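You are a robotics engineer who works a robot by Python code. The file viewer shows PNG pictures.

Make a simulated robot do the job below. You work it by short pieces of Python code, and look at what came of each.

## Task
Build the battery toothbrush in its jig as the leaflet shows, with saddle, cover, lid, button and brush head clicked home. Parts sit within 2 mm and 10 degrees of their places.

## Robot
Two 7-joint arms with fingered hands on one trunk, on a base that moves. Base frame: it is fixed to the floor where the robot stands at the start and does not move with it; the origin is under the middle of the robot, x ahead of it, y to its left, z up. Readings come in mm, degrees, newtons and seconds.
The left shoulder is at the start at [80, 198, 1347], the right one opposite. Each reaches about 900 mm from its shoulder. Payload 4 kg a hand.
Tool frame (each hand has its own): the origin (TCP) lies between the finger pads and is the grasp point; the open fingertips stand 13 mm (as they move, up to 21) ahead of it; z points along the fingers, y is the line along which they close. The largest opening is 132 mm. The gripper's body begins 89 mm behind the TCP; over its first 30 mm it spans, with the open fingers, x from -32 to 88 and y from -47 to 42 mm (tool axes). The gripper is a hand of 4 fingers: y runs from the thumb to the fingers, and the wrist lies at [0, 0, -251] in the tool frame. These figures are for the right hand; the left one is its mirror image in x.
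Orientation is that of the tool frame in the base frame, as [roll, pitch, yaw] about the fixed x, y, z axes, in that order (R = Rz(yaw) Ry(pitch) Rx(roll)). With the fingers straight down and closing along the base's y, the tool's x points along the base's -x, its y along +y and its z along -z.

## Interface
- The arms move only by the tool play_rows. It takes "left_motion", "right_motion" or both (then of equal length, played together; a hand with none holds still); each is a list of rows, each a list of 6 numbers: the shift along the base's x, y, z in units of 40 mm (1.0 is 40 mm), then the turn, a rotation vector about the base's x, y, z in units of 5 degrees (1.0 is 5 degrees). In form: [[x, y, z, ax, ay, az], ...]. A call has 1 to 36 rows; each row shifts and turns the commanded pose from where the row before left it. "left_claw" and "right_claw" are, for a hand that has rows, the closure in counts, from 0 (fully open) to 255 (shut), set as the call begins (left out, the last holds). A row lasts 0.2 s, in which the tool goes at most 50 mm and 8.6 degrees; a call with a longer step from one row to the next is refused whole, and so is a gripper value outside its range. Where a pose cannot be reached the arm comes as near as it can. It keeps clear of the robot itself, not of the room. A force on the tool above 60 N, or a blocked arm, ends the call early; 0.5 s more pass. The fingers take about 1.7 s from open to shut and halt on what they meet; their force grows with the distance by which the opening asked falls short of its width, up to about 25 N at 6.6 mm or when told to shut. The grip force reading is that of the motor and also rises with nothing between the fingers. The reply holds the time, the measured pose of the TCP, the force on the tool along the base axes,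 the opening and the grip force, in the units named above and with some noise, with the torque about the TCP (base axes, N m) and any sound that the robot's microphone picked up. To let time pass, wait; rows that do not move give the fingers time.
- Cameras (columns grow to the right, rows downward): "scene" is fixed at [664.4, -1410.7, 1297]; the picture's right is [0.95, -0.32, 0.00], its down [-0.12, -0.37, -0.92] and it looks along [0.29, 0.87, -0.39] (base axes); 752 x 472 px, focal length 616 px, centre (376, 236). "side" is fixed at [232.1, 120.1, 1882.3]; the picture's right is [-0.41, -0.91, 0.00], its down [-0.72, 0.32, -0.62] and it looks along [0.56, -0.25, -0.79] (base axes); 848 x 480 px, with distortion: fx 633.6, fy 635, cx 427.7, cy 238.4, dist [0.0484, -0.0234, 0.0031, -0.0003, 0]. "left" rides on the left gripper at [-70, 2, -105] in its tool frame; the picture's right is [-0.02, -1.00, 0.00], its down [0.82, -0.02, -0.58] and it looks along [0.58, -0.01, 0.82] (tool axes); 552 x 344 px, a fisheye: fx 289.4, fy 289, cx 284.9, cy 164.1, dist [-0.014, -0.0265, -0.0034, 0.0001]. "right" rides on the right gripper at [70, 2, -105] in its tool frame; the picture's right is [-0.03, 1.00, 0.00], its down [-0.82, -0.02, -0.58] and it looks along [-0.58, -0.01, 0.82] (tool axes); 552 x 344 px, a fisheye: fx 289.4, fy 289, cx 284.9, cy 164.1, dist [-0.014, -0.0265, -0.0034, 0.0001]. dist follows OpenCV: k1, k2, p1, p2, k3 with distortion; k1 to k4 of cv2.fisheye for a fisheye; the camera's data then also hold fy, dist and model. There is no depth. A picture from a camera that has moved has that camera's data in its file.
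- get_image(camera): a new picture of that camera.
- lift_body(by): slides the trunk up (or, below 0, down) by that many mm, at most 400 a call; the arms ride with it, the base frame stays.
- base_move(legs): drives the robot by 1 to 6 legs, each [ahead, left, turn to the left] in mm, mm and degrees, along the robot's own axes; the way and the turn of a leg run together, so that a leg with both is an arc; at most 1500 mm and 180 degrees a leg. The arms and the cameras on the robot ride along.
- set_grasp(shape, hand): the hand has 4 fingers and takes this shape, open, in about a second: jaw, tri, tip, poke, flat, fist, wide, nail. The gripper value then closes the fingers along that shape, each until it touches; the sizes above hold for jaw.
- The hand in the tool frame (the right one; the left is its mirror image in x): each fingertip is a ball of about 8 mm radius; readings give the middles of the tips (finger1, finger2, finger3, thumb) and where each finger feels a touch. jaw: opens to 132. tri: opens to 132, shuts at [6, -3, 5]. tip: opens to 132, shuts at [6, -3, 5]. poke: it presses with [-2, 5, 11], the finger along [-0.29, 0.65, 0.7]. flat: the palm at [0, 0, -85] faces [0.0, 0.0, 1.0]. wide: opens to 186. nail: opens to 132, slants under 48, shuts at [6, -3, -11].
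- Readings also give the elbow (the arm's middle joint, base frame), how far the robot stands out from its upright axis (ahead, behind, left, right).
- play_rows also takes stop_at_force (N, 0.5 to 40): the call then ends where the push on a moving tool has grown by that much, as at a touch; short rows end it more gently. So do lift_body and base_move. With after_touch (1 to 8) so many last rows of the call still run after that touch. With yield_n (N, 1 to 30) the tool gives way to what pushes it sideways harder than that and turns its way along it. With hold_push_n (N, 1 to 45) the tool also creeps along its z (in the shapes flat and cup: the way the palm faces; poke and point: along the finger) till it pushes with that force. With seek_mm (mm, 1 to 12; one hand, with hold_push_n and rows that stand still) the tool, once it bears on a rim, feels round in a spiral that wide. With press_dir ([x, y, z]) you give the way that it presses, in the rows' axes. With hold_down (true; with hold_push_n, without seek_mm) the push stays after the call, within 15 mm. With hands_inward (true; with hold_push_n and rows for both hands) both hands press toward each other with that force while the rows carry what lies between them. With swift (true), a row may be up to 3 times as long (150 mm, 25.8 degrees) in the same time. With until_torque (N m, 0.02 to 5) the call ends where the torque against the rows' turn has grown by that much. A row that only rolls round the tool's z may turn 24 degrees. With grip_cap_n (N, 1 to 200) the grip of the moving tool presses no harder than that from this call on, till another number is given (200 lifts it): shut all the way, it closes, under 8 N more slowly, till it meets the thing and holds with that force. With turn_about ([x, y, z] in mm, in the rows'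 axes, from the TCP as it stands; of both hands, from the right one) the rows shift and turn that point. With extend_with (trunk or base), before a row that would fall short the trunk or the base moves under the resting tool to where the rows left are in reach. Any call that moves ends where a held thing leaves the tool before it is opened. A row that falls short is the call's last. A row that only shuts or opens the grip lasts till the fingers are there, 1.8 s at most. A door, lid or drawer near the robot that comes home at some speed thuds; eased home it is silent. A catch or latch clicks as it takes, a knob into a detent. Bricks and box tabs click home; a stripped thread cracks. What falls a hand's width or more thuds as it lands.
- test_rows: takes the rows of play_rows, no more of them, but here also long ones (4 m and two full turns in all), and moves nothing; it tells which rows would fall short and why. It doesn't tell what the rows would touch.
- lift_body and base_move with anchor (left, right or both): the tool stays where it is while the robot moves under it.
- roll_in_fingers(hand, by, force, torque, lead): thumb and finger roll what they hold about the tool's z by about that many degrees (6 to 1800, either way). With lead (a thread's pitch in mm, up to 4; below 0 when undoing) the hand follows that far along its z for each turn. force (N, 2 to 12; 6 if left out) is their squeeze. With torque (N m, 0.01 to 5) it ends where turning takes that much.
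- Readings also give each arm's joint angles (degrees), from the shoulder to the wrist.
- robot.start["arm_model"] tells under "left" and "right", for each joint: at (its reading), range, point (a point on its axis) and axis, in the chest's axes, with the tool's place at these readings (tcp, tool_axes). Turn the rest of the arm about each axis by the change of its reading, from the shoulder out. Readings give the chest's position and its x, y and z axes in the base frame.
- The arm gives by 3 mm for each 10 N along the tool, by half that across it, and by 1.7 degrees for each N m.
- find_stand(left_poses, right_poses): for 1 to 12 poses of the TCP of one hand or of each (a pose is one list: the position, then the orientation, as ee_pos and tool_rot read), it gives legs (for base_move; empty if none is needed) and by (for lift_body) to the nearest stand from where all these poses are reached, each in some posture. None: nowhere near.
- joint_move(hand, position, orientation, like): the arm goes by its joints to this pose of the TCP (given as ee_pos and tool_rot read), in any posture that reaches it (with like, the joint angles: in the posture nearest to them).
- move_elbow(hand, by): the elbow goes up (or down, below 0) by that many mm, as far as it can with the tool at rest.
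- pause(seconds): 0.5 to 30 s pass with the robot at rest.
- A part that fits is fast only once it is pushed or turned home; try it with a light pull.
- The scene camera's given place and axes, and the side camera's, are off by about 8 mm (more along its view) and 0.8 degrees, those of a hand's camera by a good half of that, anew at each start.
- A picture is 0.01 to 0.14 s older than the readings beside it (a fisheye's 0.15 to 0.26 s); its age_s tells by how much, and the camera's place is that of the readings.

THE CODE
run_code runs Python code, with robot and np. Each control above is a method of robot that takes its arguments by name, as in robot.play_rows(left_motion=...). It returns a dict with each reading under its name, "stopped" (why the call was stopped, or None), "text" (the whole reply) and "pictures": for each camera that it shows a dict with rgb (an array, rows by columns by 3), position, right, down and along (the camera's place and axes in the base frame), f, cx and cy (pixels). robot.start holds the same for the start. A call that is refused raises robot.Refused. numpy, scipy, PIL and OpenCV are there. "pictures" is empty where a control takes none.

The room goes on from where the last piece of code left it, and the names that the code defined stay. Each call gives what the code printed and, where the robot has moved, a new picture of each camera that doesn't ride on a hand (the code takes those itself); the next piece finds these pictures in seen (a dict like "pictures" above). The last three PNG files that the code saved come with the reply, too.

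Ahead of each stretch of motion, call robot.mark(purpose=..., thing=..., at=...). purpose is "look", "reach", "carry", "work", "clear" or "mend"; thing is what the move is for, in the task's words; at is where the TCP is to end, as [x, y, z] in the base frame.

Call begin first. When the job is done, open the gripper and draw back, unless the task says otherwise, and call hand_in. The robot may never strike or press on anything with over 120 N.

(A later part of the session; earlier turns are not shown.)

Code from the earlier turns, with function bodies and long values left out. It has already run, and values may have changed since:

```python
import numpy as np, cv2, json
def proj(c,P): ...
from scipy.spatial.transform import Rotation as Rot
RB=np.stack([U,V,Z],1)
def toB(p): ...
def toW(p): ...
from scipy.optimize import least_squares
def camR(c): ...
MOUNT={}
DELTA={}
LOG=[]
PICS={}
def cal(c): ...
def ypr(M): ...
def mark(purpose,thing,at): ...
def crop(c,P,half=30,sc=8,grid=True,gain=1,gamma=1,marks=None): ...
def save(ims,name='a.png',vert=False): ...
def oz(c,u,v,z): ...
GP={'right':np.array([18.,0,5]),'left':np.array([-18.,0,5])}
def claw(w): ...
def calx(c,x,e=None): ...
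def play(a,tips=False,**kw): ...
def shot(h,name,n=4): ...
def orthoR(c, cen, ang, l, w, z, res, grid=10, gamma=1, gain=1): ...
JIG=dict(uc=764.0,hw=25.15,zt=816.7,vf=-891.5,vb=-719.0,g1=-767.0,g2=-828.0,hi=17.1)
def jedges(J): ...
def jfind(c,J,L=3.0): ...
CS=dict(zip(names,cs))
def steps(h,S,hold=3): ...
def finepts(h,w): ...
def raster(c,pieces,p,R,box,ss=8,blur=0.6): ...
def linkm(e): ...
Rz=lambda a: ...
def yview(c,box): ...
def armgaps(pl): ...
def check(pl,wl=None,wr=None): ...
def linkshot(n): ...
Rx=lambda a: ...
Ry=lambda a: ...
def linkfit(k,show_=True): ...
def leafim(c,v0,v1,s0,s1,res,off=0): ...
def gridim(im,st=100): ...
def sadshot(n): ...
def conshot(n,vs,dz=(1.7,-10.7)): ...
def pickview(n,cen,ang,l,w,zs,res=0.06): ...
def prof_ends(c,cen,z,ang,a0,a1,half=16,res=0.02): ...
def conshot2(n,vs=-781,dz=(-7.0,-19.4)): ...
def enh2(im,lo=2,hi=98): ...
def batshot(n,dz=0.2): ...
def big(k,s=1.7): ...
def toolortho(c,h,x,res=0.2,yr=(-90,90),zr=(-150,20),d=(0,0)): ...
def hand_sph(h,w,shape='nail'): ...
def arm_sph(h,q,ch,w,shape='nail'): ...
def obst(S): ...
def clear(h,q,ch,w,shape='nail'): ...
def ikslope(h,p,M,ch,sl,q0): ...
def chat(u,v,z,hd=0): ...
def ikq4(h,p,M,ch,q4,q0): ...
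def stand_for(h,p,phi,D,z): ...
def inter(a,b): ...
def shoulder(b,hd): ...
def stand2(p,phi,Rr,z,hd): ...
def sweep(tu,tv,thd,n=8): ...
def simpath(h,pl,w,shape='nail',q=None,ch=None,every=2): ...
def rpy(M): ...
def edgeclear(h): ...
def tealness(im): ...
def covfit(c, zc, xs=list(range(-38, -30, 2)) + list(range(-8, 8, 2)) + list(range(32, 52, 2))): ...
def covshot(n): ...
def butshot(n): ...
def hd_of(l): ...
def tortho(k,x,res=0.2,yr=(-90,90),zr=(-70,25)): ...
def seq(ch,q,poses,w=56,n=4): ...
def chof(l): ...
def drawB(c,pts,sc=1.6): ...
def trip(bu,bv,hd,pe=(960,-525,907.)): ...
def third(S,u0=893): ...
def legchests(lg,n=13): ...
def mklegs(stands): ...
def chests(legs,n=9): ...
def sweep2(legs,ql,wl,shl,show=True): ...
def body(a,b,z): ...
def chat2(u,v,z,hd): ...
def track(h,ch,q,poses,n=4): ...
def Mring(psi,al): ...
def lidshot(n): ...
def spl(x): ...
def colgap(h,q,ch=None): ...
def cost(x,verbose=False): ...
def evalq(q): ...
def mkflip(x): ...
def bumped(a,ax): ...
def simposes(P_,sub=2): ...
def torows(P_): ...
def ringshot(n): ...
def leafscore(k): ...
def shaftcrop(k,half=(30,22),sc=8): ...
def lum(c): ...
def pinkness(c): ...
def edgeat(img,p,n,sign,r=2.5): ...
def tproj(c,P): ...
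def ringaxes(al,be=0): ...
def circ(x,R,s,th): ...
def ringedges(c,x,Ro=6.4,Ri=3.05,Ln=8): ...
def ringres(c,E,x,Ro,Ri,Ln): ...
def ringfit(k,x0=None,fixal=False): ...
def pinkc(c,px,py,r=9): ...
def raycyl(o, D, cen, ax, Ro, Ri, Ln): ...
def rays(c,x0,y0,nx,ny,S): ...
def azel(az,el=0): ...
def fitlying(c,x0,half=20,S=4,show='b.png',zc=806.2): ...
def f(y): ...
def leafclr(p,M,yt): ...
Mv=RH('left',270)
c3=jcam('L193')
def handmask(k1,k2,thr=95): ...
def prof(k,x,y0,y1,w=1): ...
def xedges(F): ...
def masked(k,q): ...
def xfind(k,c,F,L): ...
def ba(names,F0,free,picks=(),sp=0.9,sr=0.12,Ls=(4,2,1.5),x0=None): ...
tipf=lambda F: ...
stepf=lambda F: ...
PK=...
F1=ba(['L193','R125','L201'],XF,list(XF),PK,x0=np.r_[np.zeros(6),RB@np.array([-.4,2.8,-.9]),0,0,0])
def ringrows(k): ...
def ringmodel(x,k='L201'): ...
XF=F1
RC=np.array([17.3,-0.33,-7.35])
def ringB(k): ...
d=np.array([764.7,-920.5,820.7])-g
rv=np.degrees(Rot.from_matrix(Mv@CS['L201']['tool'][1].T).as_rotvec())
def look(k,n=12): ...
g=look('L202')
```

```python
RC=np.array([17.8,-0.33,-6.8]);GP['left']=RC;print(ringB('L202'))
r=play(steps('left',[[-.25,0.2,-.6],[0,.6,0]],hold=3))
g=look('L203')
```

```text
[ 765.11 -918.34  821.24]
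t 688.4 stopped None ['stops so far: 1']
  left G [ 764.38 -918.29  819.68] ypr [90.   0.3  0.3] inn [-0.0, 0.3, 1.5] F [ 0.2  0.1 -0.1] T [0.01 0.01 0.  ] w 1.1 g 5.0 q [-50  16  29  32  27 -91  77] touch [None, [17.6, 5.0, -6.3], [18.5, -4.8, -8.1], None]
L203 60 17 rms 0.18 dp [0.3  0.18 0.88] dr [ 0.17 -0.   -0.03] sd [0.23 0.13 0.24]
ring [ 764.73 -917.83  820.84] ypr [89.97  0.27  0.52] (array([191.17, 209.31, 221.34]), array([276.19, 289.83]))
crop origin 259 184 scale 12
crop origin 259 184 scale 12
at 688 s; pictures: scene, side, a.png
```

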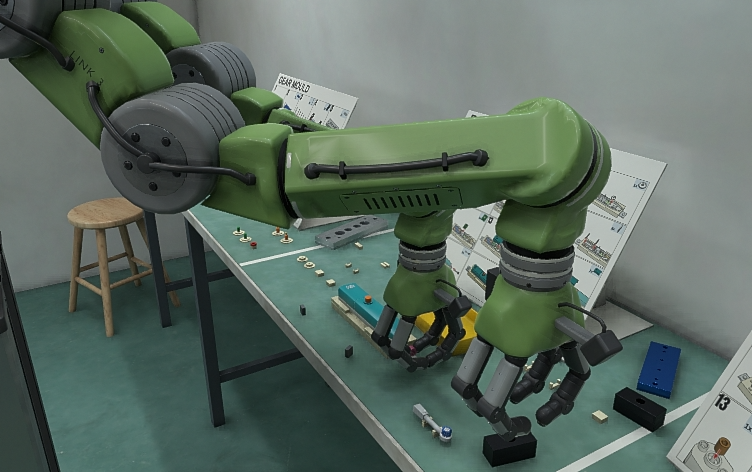

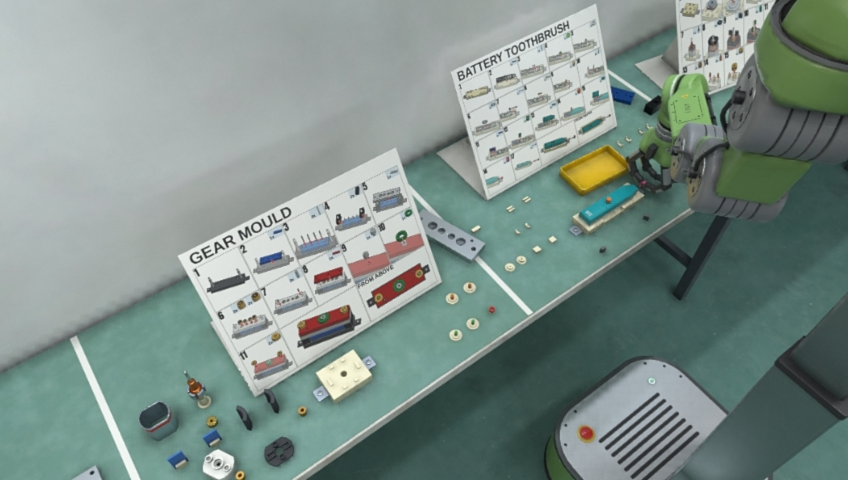

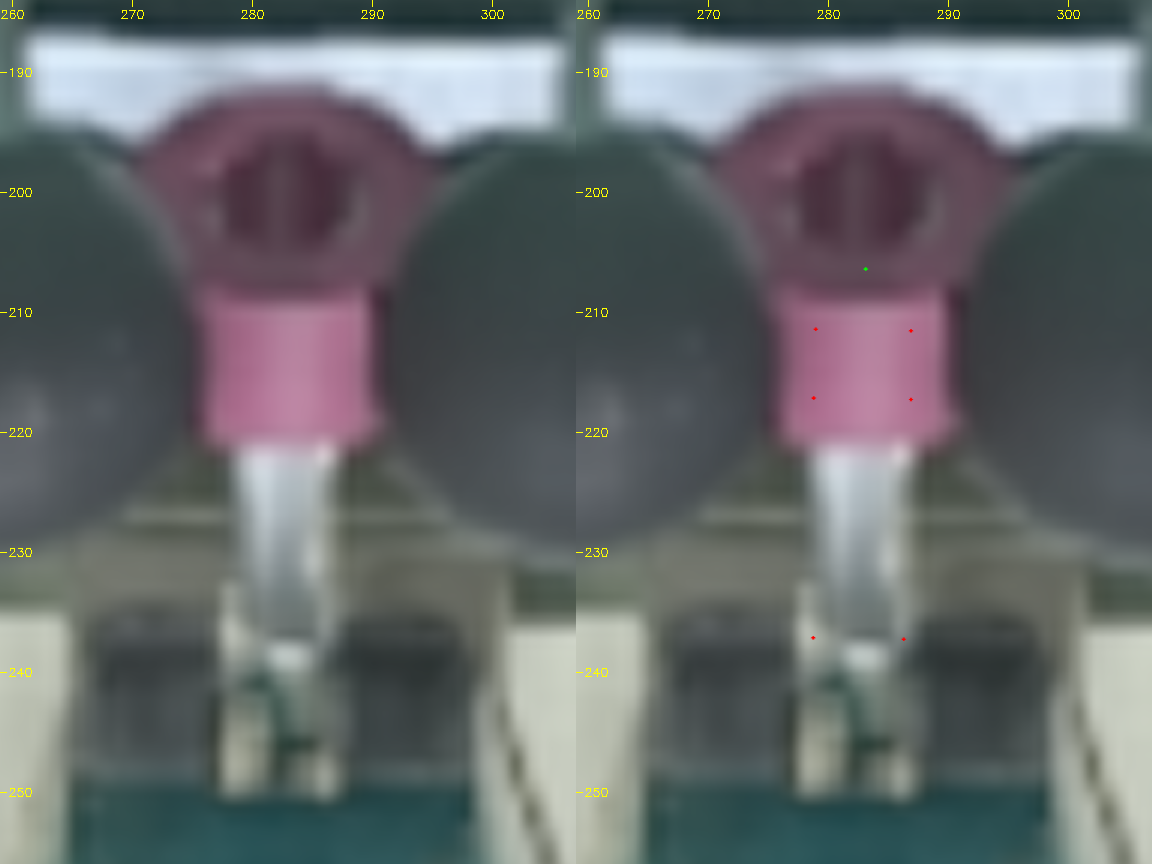

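```python
r=play(steps('left',[[0,.7,-.25],[0,.7,0],[0,.7,0],[0,.6,0]],hold=3))
g=look('L204')
```

```text
t 689.9 stopped None ['stops so far: 1']
  left G [ 764.41 -915.97  819.52] ypr [90.   0.3  0.3] inn [0.5, -0.6, 1.3] F [ 0.2 -2.5  0.3] T [ 0.02 -0.02  0.01] w 1.1 g 4.7 q [-49  15  30  32  27 -92  76] touch [None, [17.5, 4.8, -6.1], [19.0, -5.5, -7.9], None]
L204 57 20 rms 0.19 dp [ 1.18 -0.57  1.33] dr [ 0.22  0.03 -0.02] sd [0.26 0.13 0.25]
ring [ 765.57 -916.17  821.2 ] ypr [89.98  0.24  0.56] (array([189.93, 207.84, 220.48]), array([276.09, 289.86]))
crop origin 259 184 scale 12
crop origin 259 184 scale 12
at 690 s; pictures: scene, side, a.png
```

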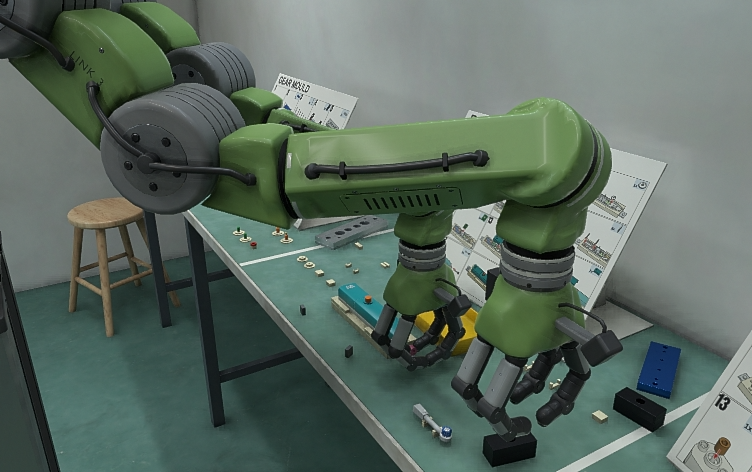

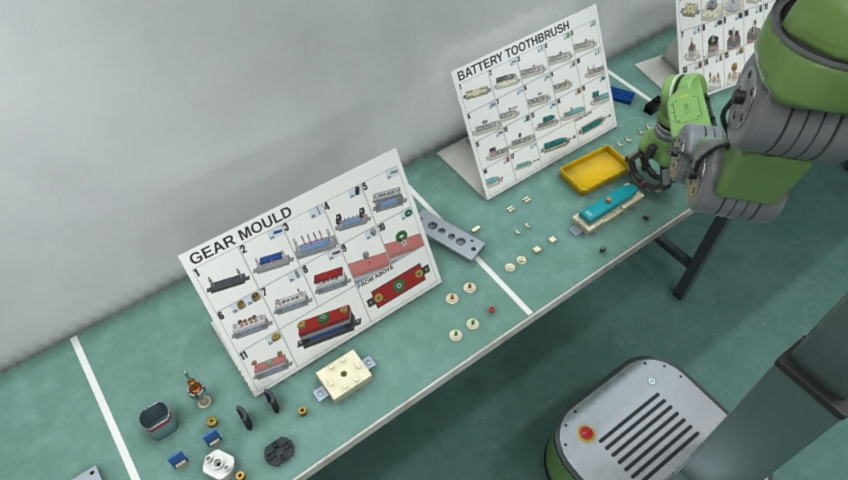

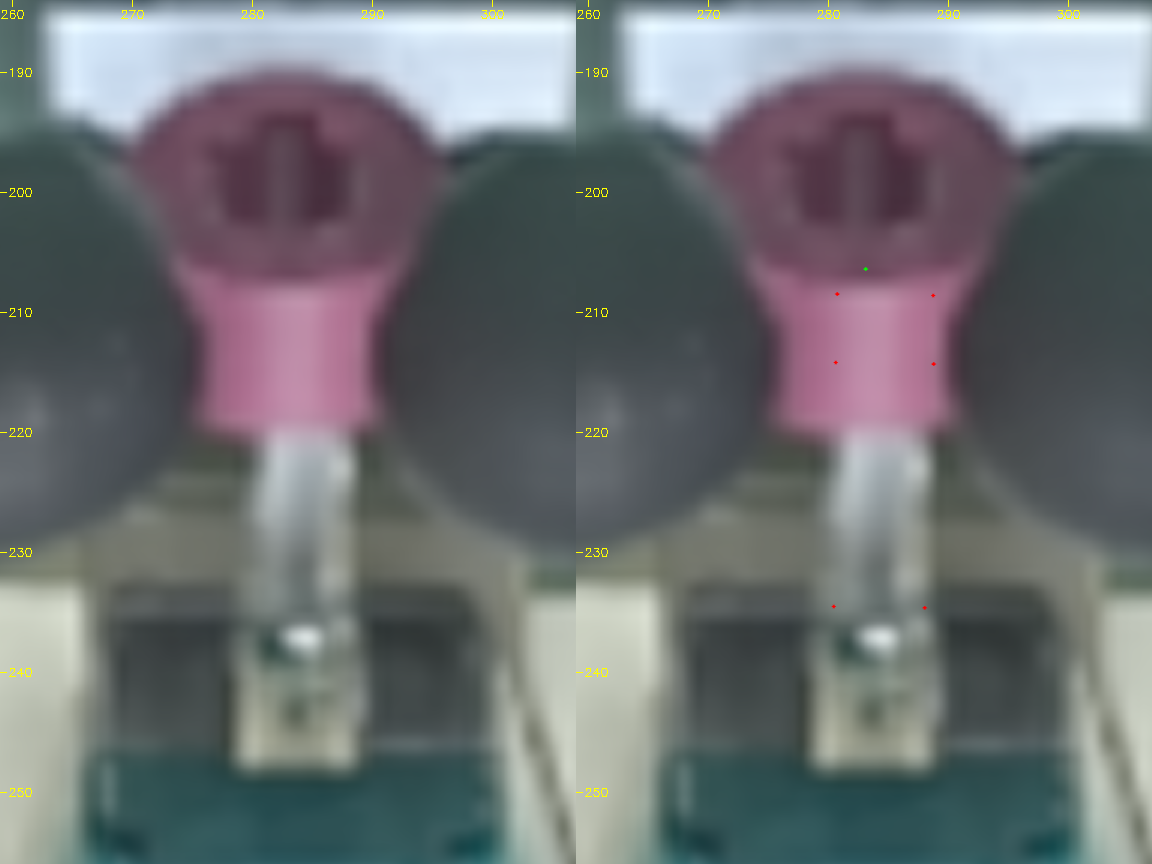

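```python
for k in('L202','L203','L204'):
    F=ba([k],XF,['vn','us']);p,M=CS[k]['tool'];print(ringB(k).round(2))
save([orthoR(CS[k],(764.6,-900),90,(-14,22),(-14,14),822.4,0.07,grid=5,gamma=0.8) for k in('L193','L202','L203','L204')],'a.png')
for r_ in LOG[-12:]:
    if r_['time']>668: print(r_['time'],(toB(r_['left_ee_pos'])).round(1),r_.get('left_mean force'))
```

```text
L202 60 17 rms 0.22 dp [0.59 0.37 1.35] dr [ 0.21  0.08 -0.02] sd [0.31 0.15 0.33]
{'vn': (-887.22, 0.15), 'us': (764.78, 3.0)}
[ 765.12 -918.47  821.46]
L203 60 17 rms 0.18 dp [0.27 0.18 0.82] dr [ 0.18 -0.01 -0.03] sd [0.23 0.13 0.28]
{'vn': (-887.48, 0.14), 'us': (764.78, 3.0)}
[ 764.72 -917.8   820.8 ]
L204 57 20 rms 0.20 dp [ 1.16 -0.56  1.24] dr [ 0.23  0.03 -0.03] sd [0.27 0.13 0.31]
{'vn': (-887.52, 0.17), 'us': (764.78, 3.0)}
[ 765.56 -916.14  821.14]
668.4 [ 790.2 -245.1  839.1] [0.17, 0.34, -0.17]
670.1 [ 788.5 -245.3  811. ] [0.37, -0.63, -0.17]
671.6 [ 792.4 -244.3  800. ] [-0.01, -0.12, 0.05]
672.9 [ 788.6 -245.   797.6] [0.3, -0.09, -0.02]
674.9 [ 788.6 -245.1  798.1] [-0.12, -0.01, 0.53]
676.4 [ 785.2 -243.9  804.9] [0.17, -0.37, -0.04]
678.4 [ 785.2 -243.9  805. ] [-0.04, 0.05, -0.07]
685.6 [ 764.3 -946.4  827.6] [0.0, -0.07, -0.16]
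687.3 [ 765.2 -936.9  813.4] [-0.13, 0.29, 0.25]
688.4 [ 764.7 -935.4  814.1] [0.17, 0.15, -0.12]
689.9 [ 765.9 -934.4  813.1] [0.68, -2.43, 0.28]
at 690 s; pictures: a.png
```

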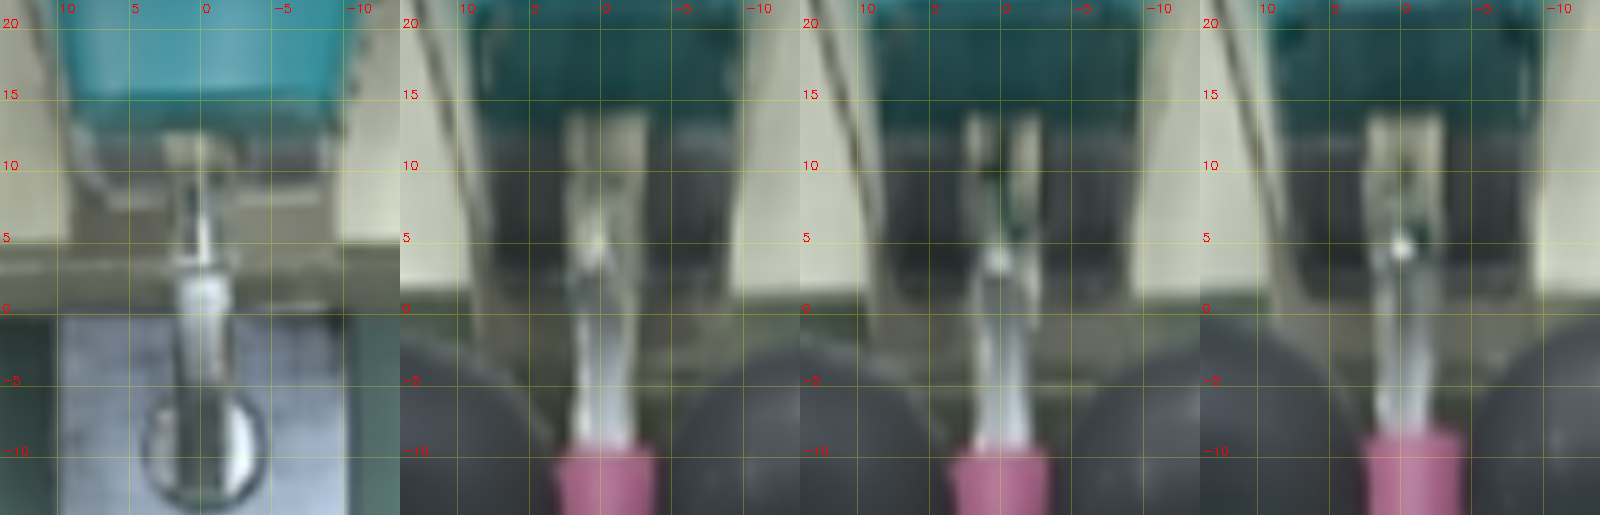

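```python
r=play(steps('left',[[-.45,-.4,0],[-.45,-.1,0]],hold=3))
g=look('L205')
```

```text
t 691.0 stopped None ['stops so far: 1']
  left G [ 763.49 -916.36  819.55] ypr [90.   0.3  0.3] inn [1.1, -0.5, 0.8] F [ 0.1 -1.8  0.4] T [ 0.03 -0.02  0.01] w 1.1 g 5.4 q [-50  15  30  32  27 -92  77] touch [None, [17.3, 4.4, -6.2], [18.0, -4.7, -8.0], None]
L205 59 19 rms 0.20 dp [ 1.24 -0.11  0.31] dr [ 0.33 -0.01 -0.02] sd [0.25 0.14 0.24]
ring [ 764.78 -915.92  820.4 ] ypr [89.97  0.27  0.68] (array([189.75, 207.85, 220.36]), array([276.04, 289.66]))
crop origin 259 184 scale 12
crop origin 259 184 scale 12
at 691 s; pictures: scene, side, a.png
```

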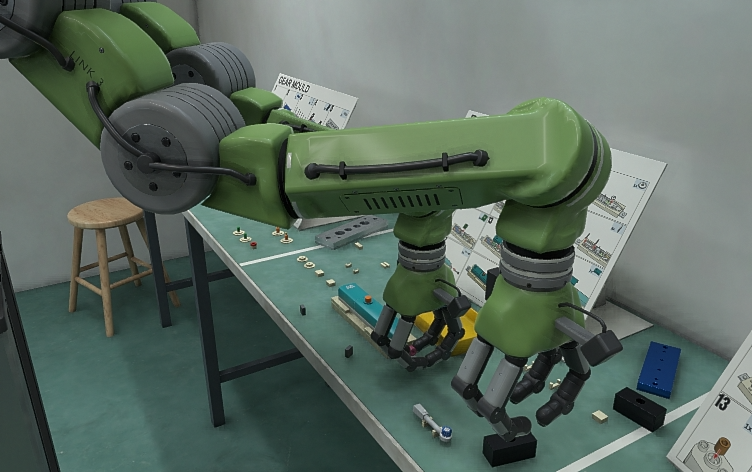

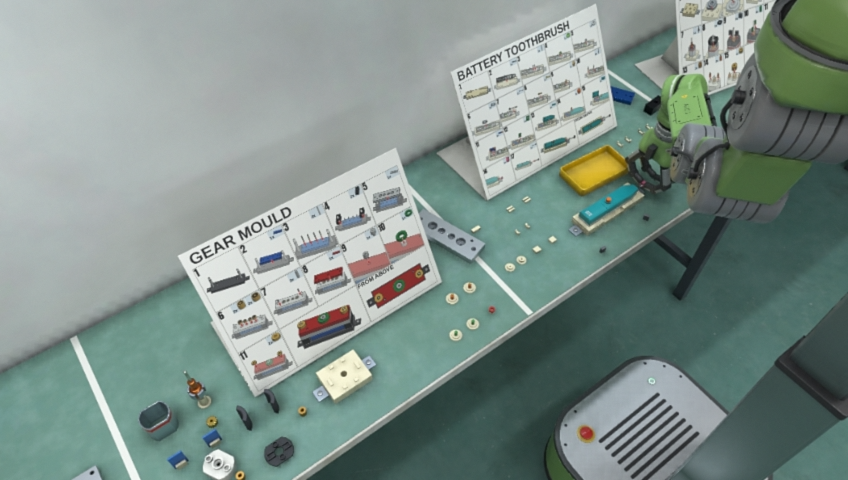

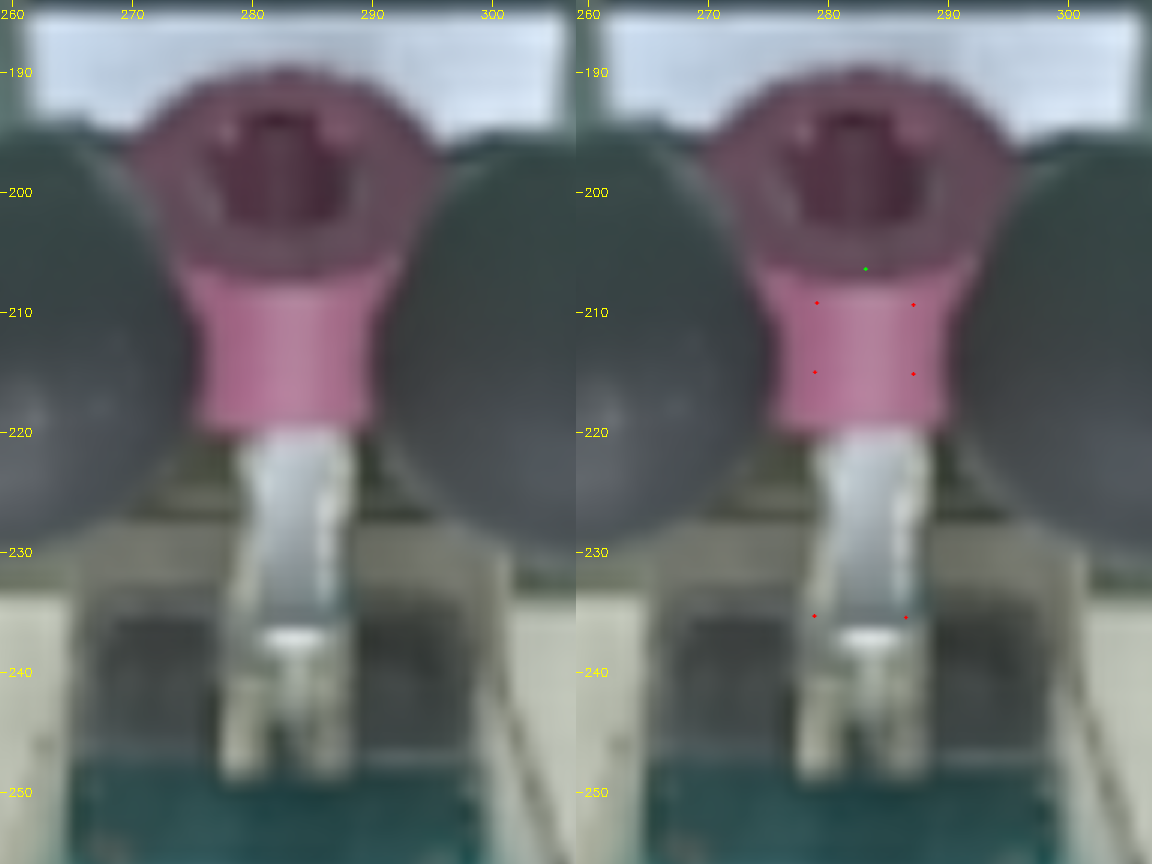

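```python
r=play(steps('left',[[-.4,0,0.2],[0,0,.3],[0,0,.3]],hold=3))
g=look('L206')
```

```text
t 692.3 stopped None ['stops so far: 1']
  left G [ 763.19 -916.34  820.43] ypr [90.   0.3  0.3] inn [0.4, -0.9, 0.7] F [-0.1 -0.4  0.2] T [-0.01 -0.01  0.03] w 1.1 g 5.2 q [-50  15  30  32  27 -92  77] touch [None, [19.3, 4.9, -6.5], [18.4, -5.2, -7.1], None]
L206 57 20 rms 0.20 dp [ 0.85 -0.14 -0.41] dr [ 0.33  0.09 -0.03] sd [0.33 0.14 0.26]
ring [ 763.94 -915.93  820.56] ypr [89.96  0.17  0.68] (array([190.36, 208.75, 220.69]), array([276.12, 289.66]))
crop origin 259 184 scale 12
crop origin 259 184 scale 12
at 692 s; pictures: scene, side, a.png
```

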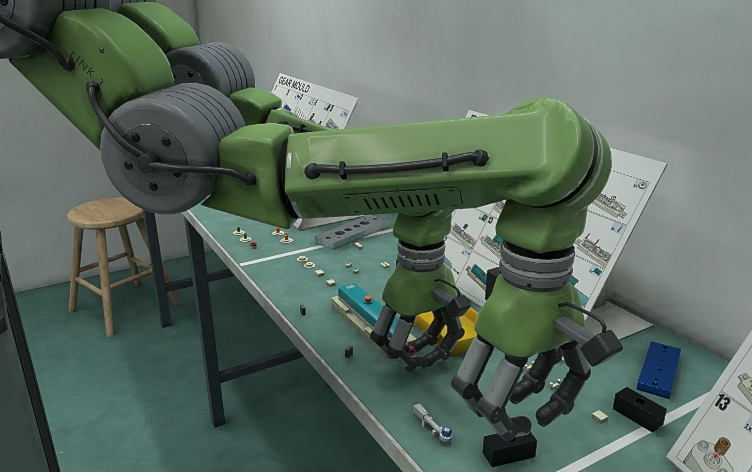

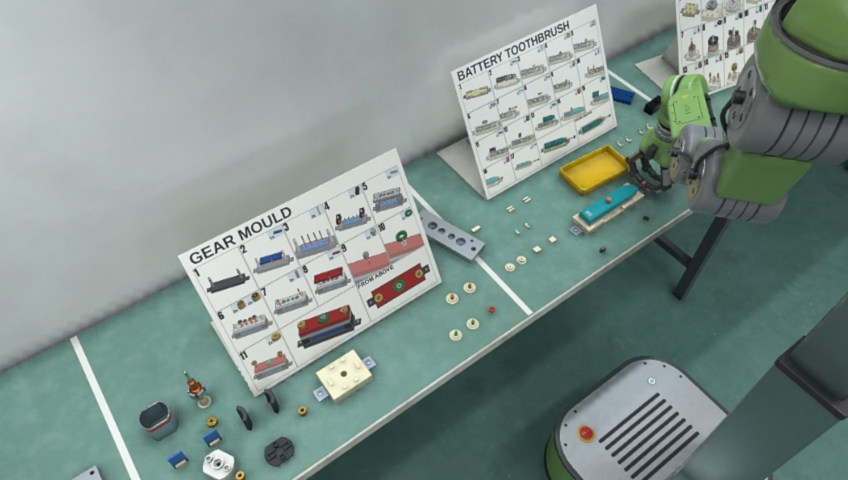

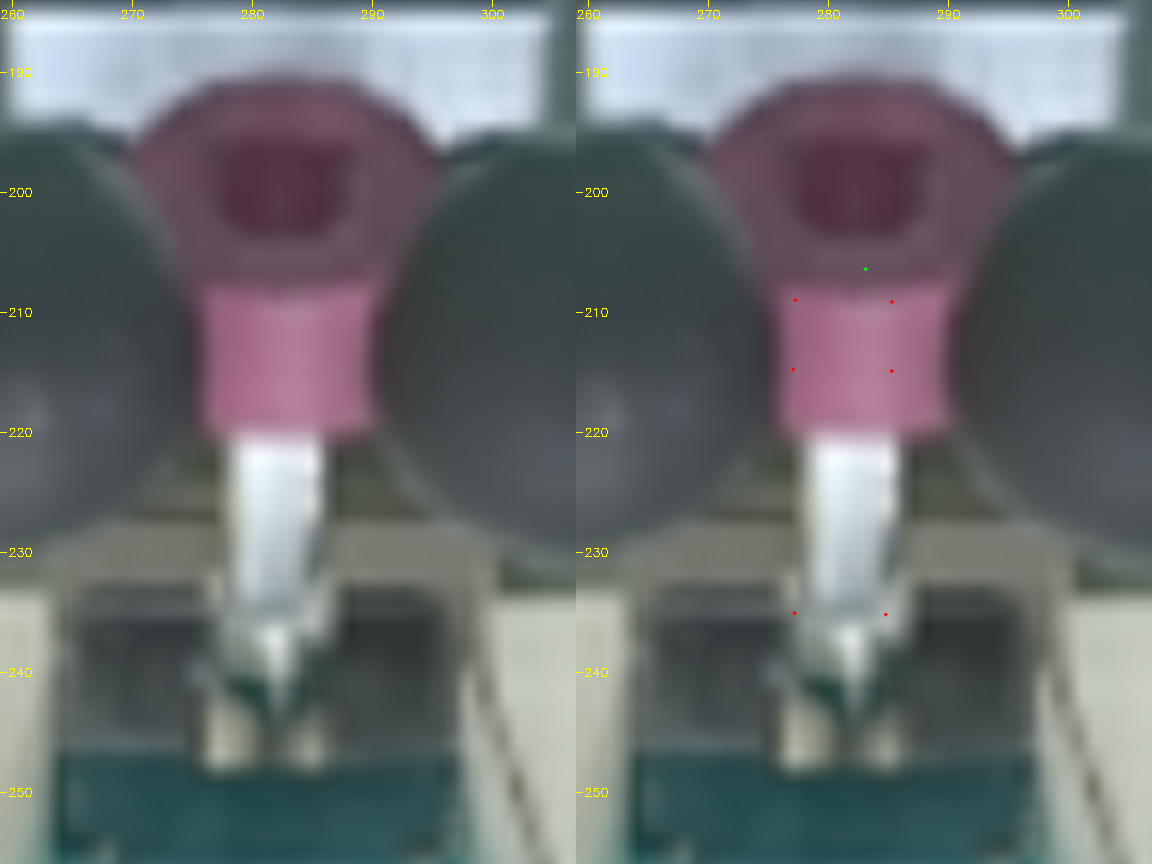

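```python
r=play(steps('left',[[.25,.4,0],[0,.4,0],[0,.4,0]],hold=3))
g=look('L207')
```

```text
t 693.6 stopped None ['stops so far: 1']
  left G [ 763.74 -915.34  820.41] ypr [90.   0.3  0.4] inn [1.3, -0.9, -0.1] F [-0.3 -0.1 -0.2] T [ 0.01 -0.   -0.02] w 1.1 g 4.8 q [-50  15  30  32  27 -92  77] touch [None, [18.9, 5.3, -6.3], [18.5, -5.6, -8.5], None]
L207 56 21 rms 0.20 dp [ 0.81 -0.38  0.04] dr [ 0.26  0.08 -0.05] sd [0.33 0.15 0.27]
ring [ 764.49 -915.29  820.87] ypr [89.95  0.19  0.62] (array([190.4 , 208.74, 220.77]), array([276.15, 289.66]))
crop origin 259 184 scale 12
crop origin 259 184 scale 12
at 694 s; pictures: scene, side, a.png
```

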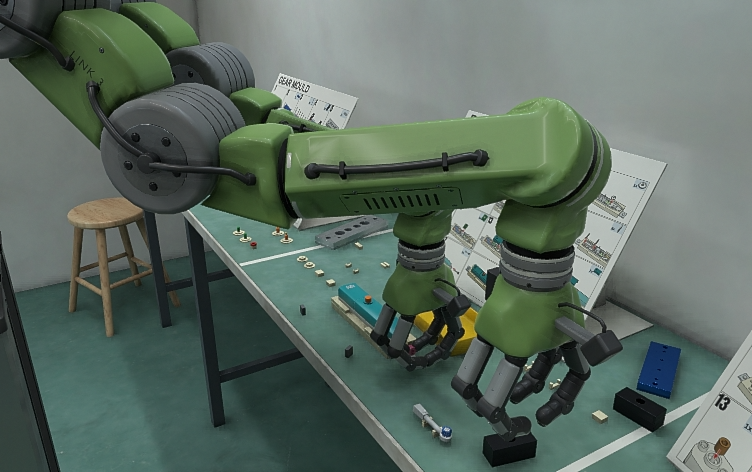

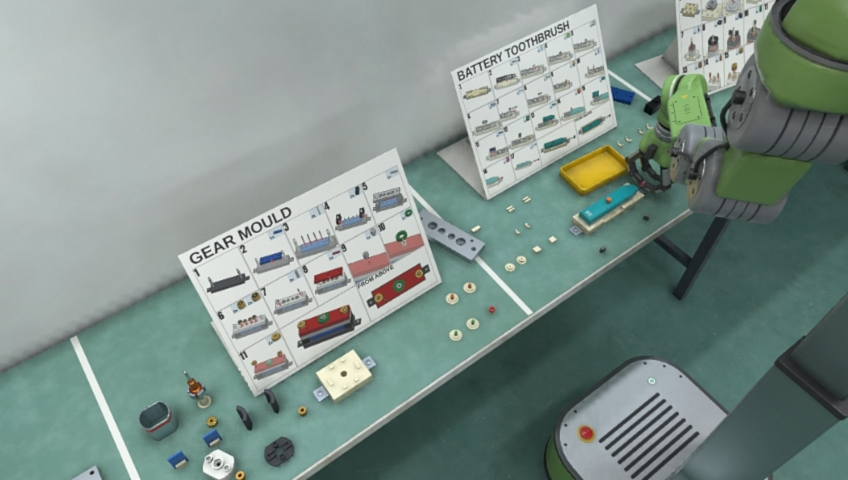

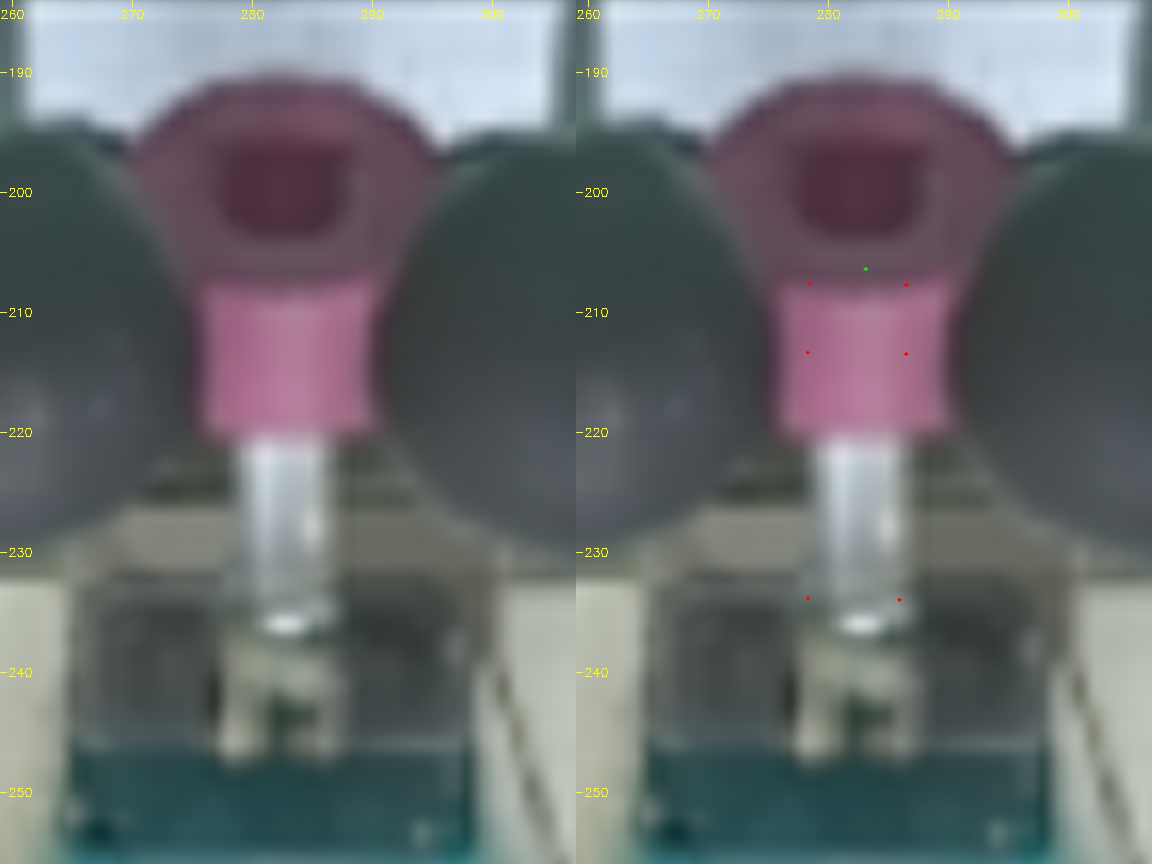

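```python
r=play(steps('left',[[-.1,1,0]]+[[0,1.5,0]]*7,hold=3),stop_at_force=2.5)
g=look('L208')
```

```text
t 696.0 stopped None ['stops so far: 1']
  left G [ 763.8  -903.94  820.58] ypr [90.   0.3  0.4] inn [0.8, -0.5, 0.8] F [-0.1  0.1 -0.4] T [-0.02 -0.03  0.06] w 1.1 g 4.8 q [-49  12  32  34  27 -93  76] touch [None, [19.4, 4.6, -6.2], [19.4, -5.0, -7.9], None]
L208 54 10 rms 0.20 dp [ 0.69 -0.76  0.74] dr [ 0.26  0.01 -0.02] sd [0.26 0.18 0.28]
ring [ 764.51 -904.26  821.75] ypr [89.98  0.25  0.62] (array([193.17, 208.65, 220.96]), array([276.02, 289.65]))
crop origin 259 184 scale 12
crop origin 259 184 scale 12
at 696 s; pictures: scene, side, a.png
```

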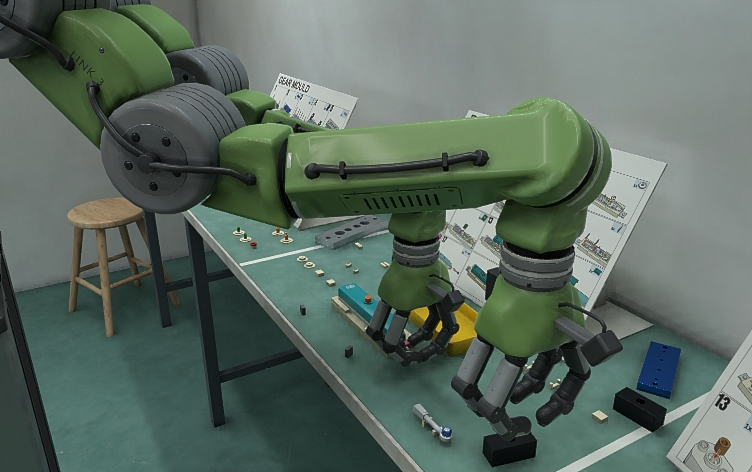

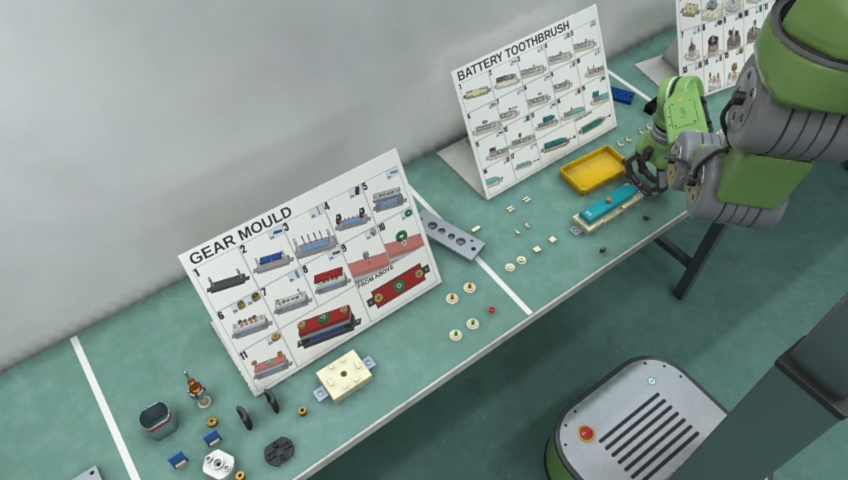

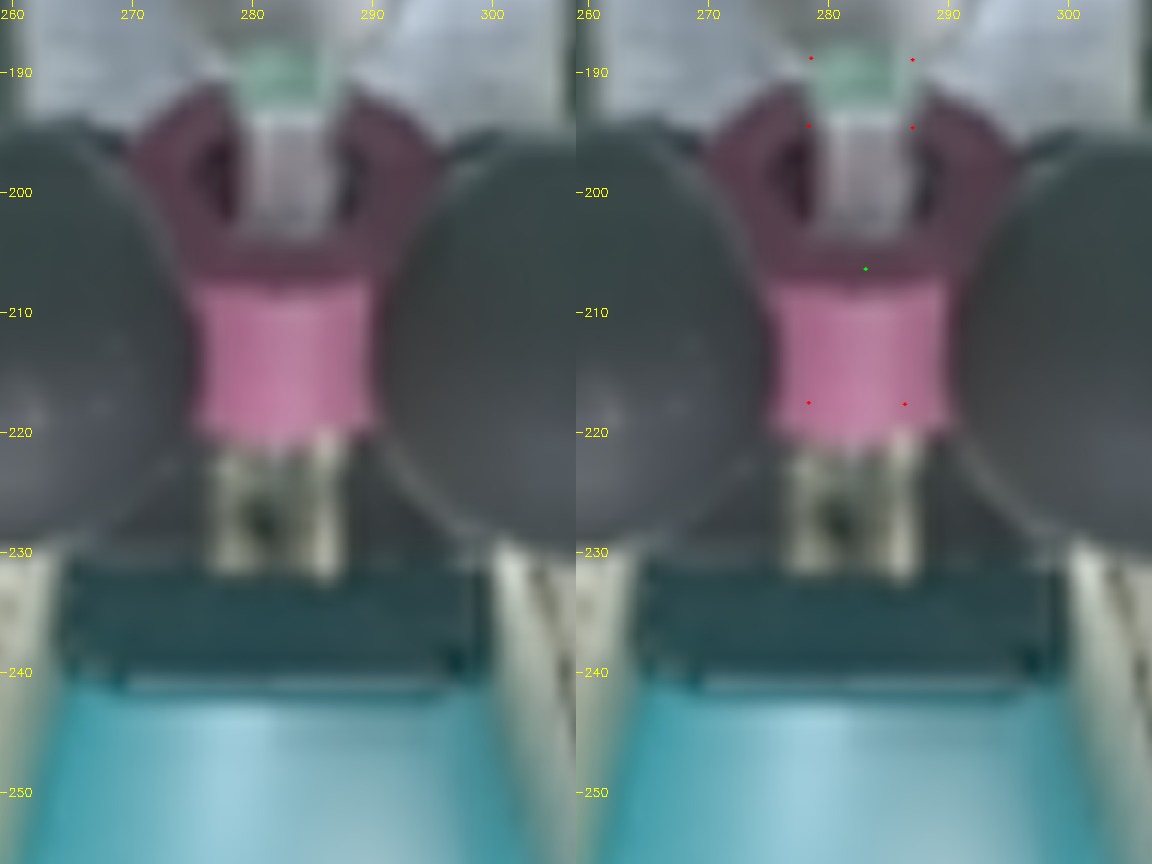

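```python
r=play(steps('left',[[.1,.8,-.5],[0,.8,-.1],[0,.8,0],[0,.8,0],[0,.8,0]],hold=3),stop_at_force=2.5)
g=look('L209')
```

```text
t 697.8 stopped None ['stops so far: 1']
  left G [ 763.88 -899.91  820.08] ypr [90.   0.3  0.4] inn [-0.1, 0.2, 0.5] F [-0.   0.2 -0.1] T [-0.01 -0.04  0.01] w 1.1 g 4.8 q [-48  11  33  35  27 -93  76] touch [None, [18.7, 4.9, -6.0], [18.8, -5.3, -8.6], None]
L209 53 6 rms 0.19 dp [ 0.67 -0.02  0.94] dr [ 0.24 -0.04 -0.04] sd [0.23 0.19 0.28]
ring [ 764.68 -899.53  821.4 ] ypr [89.96  0.3   0.59] (array([189.5 , 208.66, 220.98]), array([276.03, 289.65]))
crop origin 259 184 scale 12
crop origin 259 184 scale 12
at 698 s; pictures: scene, side, a.png
```

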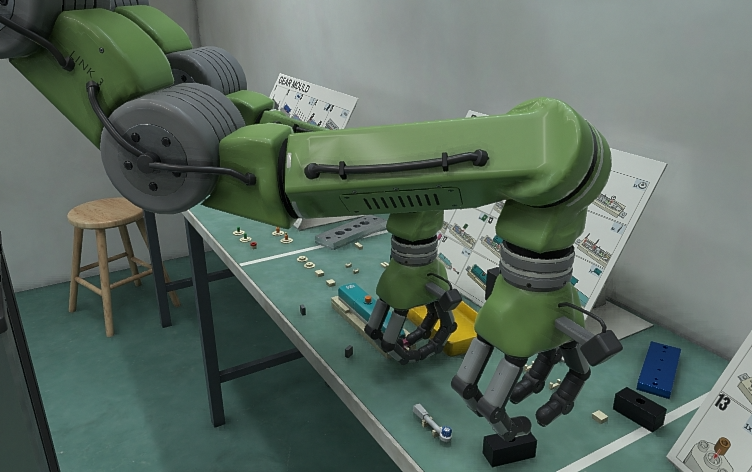

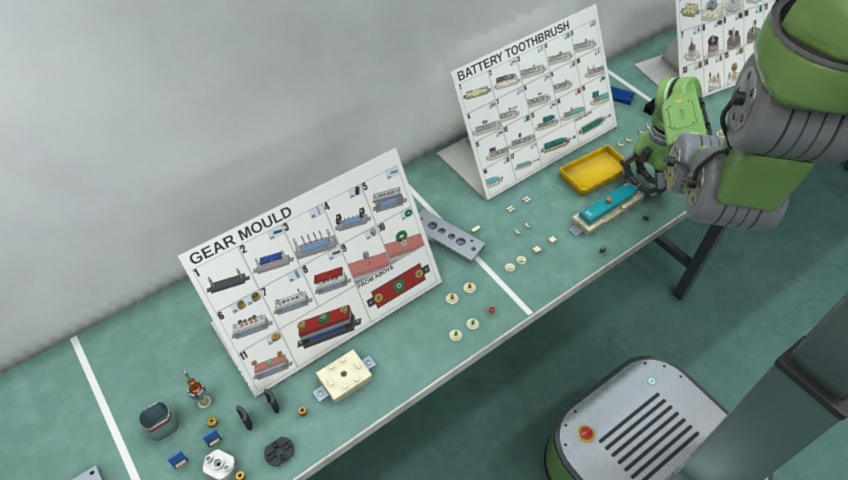

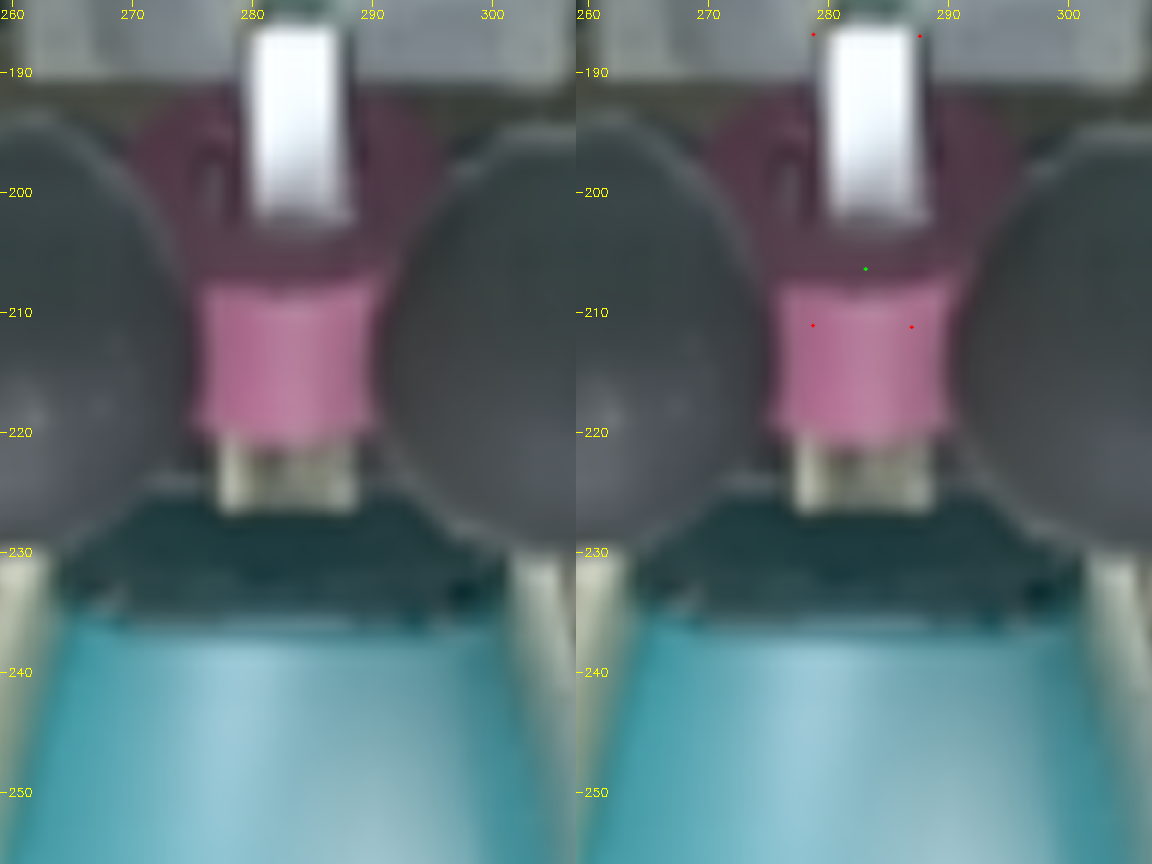

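```python
r=play(steps('left',[[-.1,1,0]]+[[0,.8,0]]*6,hold=3),stop_at_force=2)
g=look('L210')
```

```text
t 698.9 stopped stopped in row 3 (left hand): the force on the tool changed by as much as was asked; the commanded pose now lies on the row's line, as far along as the tool got ['stops so far: 1', "stopped in row 3 (left hand): the force on the tool changed by as much as was asked; the commanded pose now lies on the row's line, as far along as the tool got"]
  left G [ 764.63 -898.58  819.83] ypr [90.   0.3  0.3] inn ([1.1, -4.3, -0.6], 'reset') F [-1.3 -0.8  1.3] T [0.01 0.01 0.03] w 0.6 g 4.9 q [-48  11  33  34  27 -93  76] touch [None, [18.5, 5.2, -5.4], [18.8, -6.6, -7.6], None]
L210 50 6 rms 0.17 dp [-0.07 -0.91  0.99] dr [ 0.27  0.02 -0.02] sd [0.27 0.18 0.29]
ring [ 764.56 -899.03  821.27] ypr [89.97  0.29  0.59] (array([   nan, 208.38, 220.96]), array([276.13, 289.82]))
crop origin 259 184 scale 12
crop origin 259 184 scale 12
at 699 s; pictures: scene, side, a.png
```

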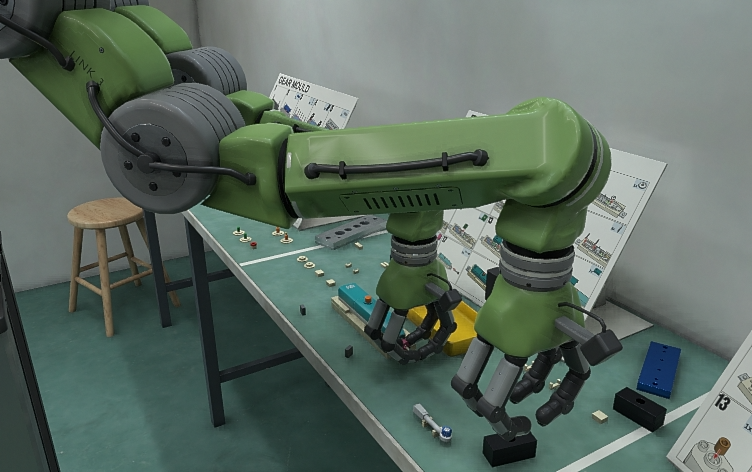

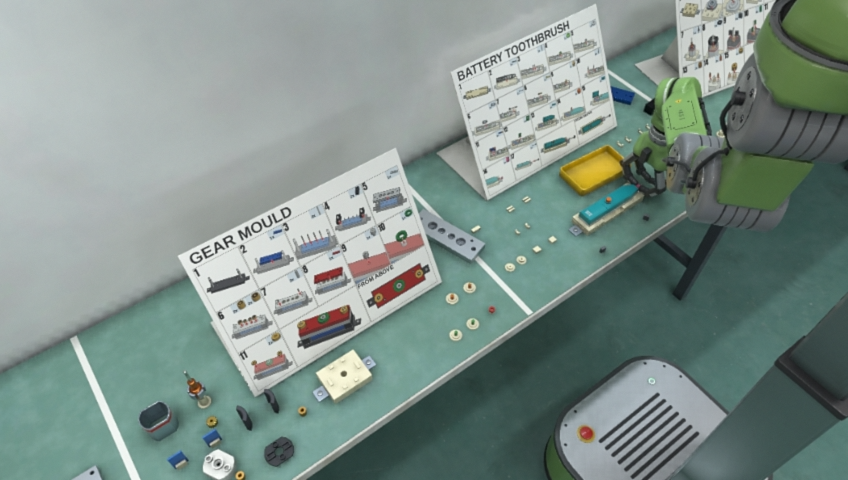

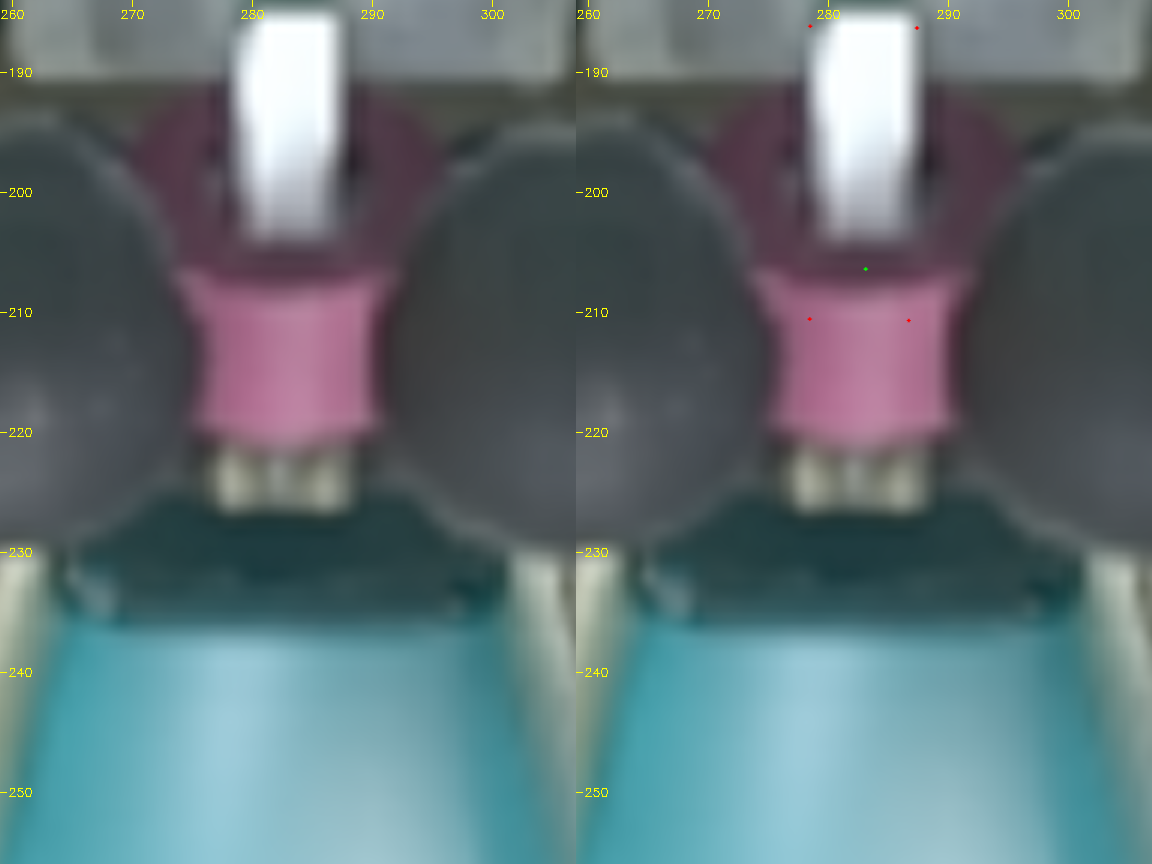

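```python
mark('work','pink ring',(764.6,-928,813.5))
r=play(steps('left',[[0,0,0],[0,0,0],[0,-1,.3],[0,-3,.3],[0,-4,0],[0,-3,0]],hold=2),left_claw=claw(11),tips=True)
c=shot('left','L211',12);PICS['L211']['nomask']=False;ba(['L211'],XF,[]);c=CS['L211'];print(ringB('L211'))
save([crop(c,(283,215),(36,40),10,gamma=0.7)],'a.png')
```

```text
t 701.1 stopped None ['stops so far: 1']
  left G [ 764.09 -909.04  820.02] ypr [90.   0.3  0.4] inn [-1.4, 0.8, -0.1] F [-0.5 -0.1 -0.4] T [ 0.04 -0.06 -0.02] w 10.6 g 0.1 q [-49  13  31  33  27 -92  76] touch None
   tips [[-18.1, 13.1, -11.3], [17.8, 13.8, -11.4], [17.6, -14.4, -10.3], [-17.5, -13.4, -11.5]]
L211 55 23 rms 0.19 dp [-0.16  0.32 -0.5 ] dr [ 0.38  0.02 -0.04] sd [0.28 0.12 0.27]
[ 763.96 -908.1   820.13]
crop origin 247 175 scale 10
at 701 s; pictures: scene, side, a.png
```

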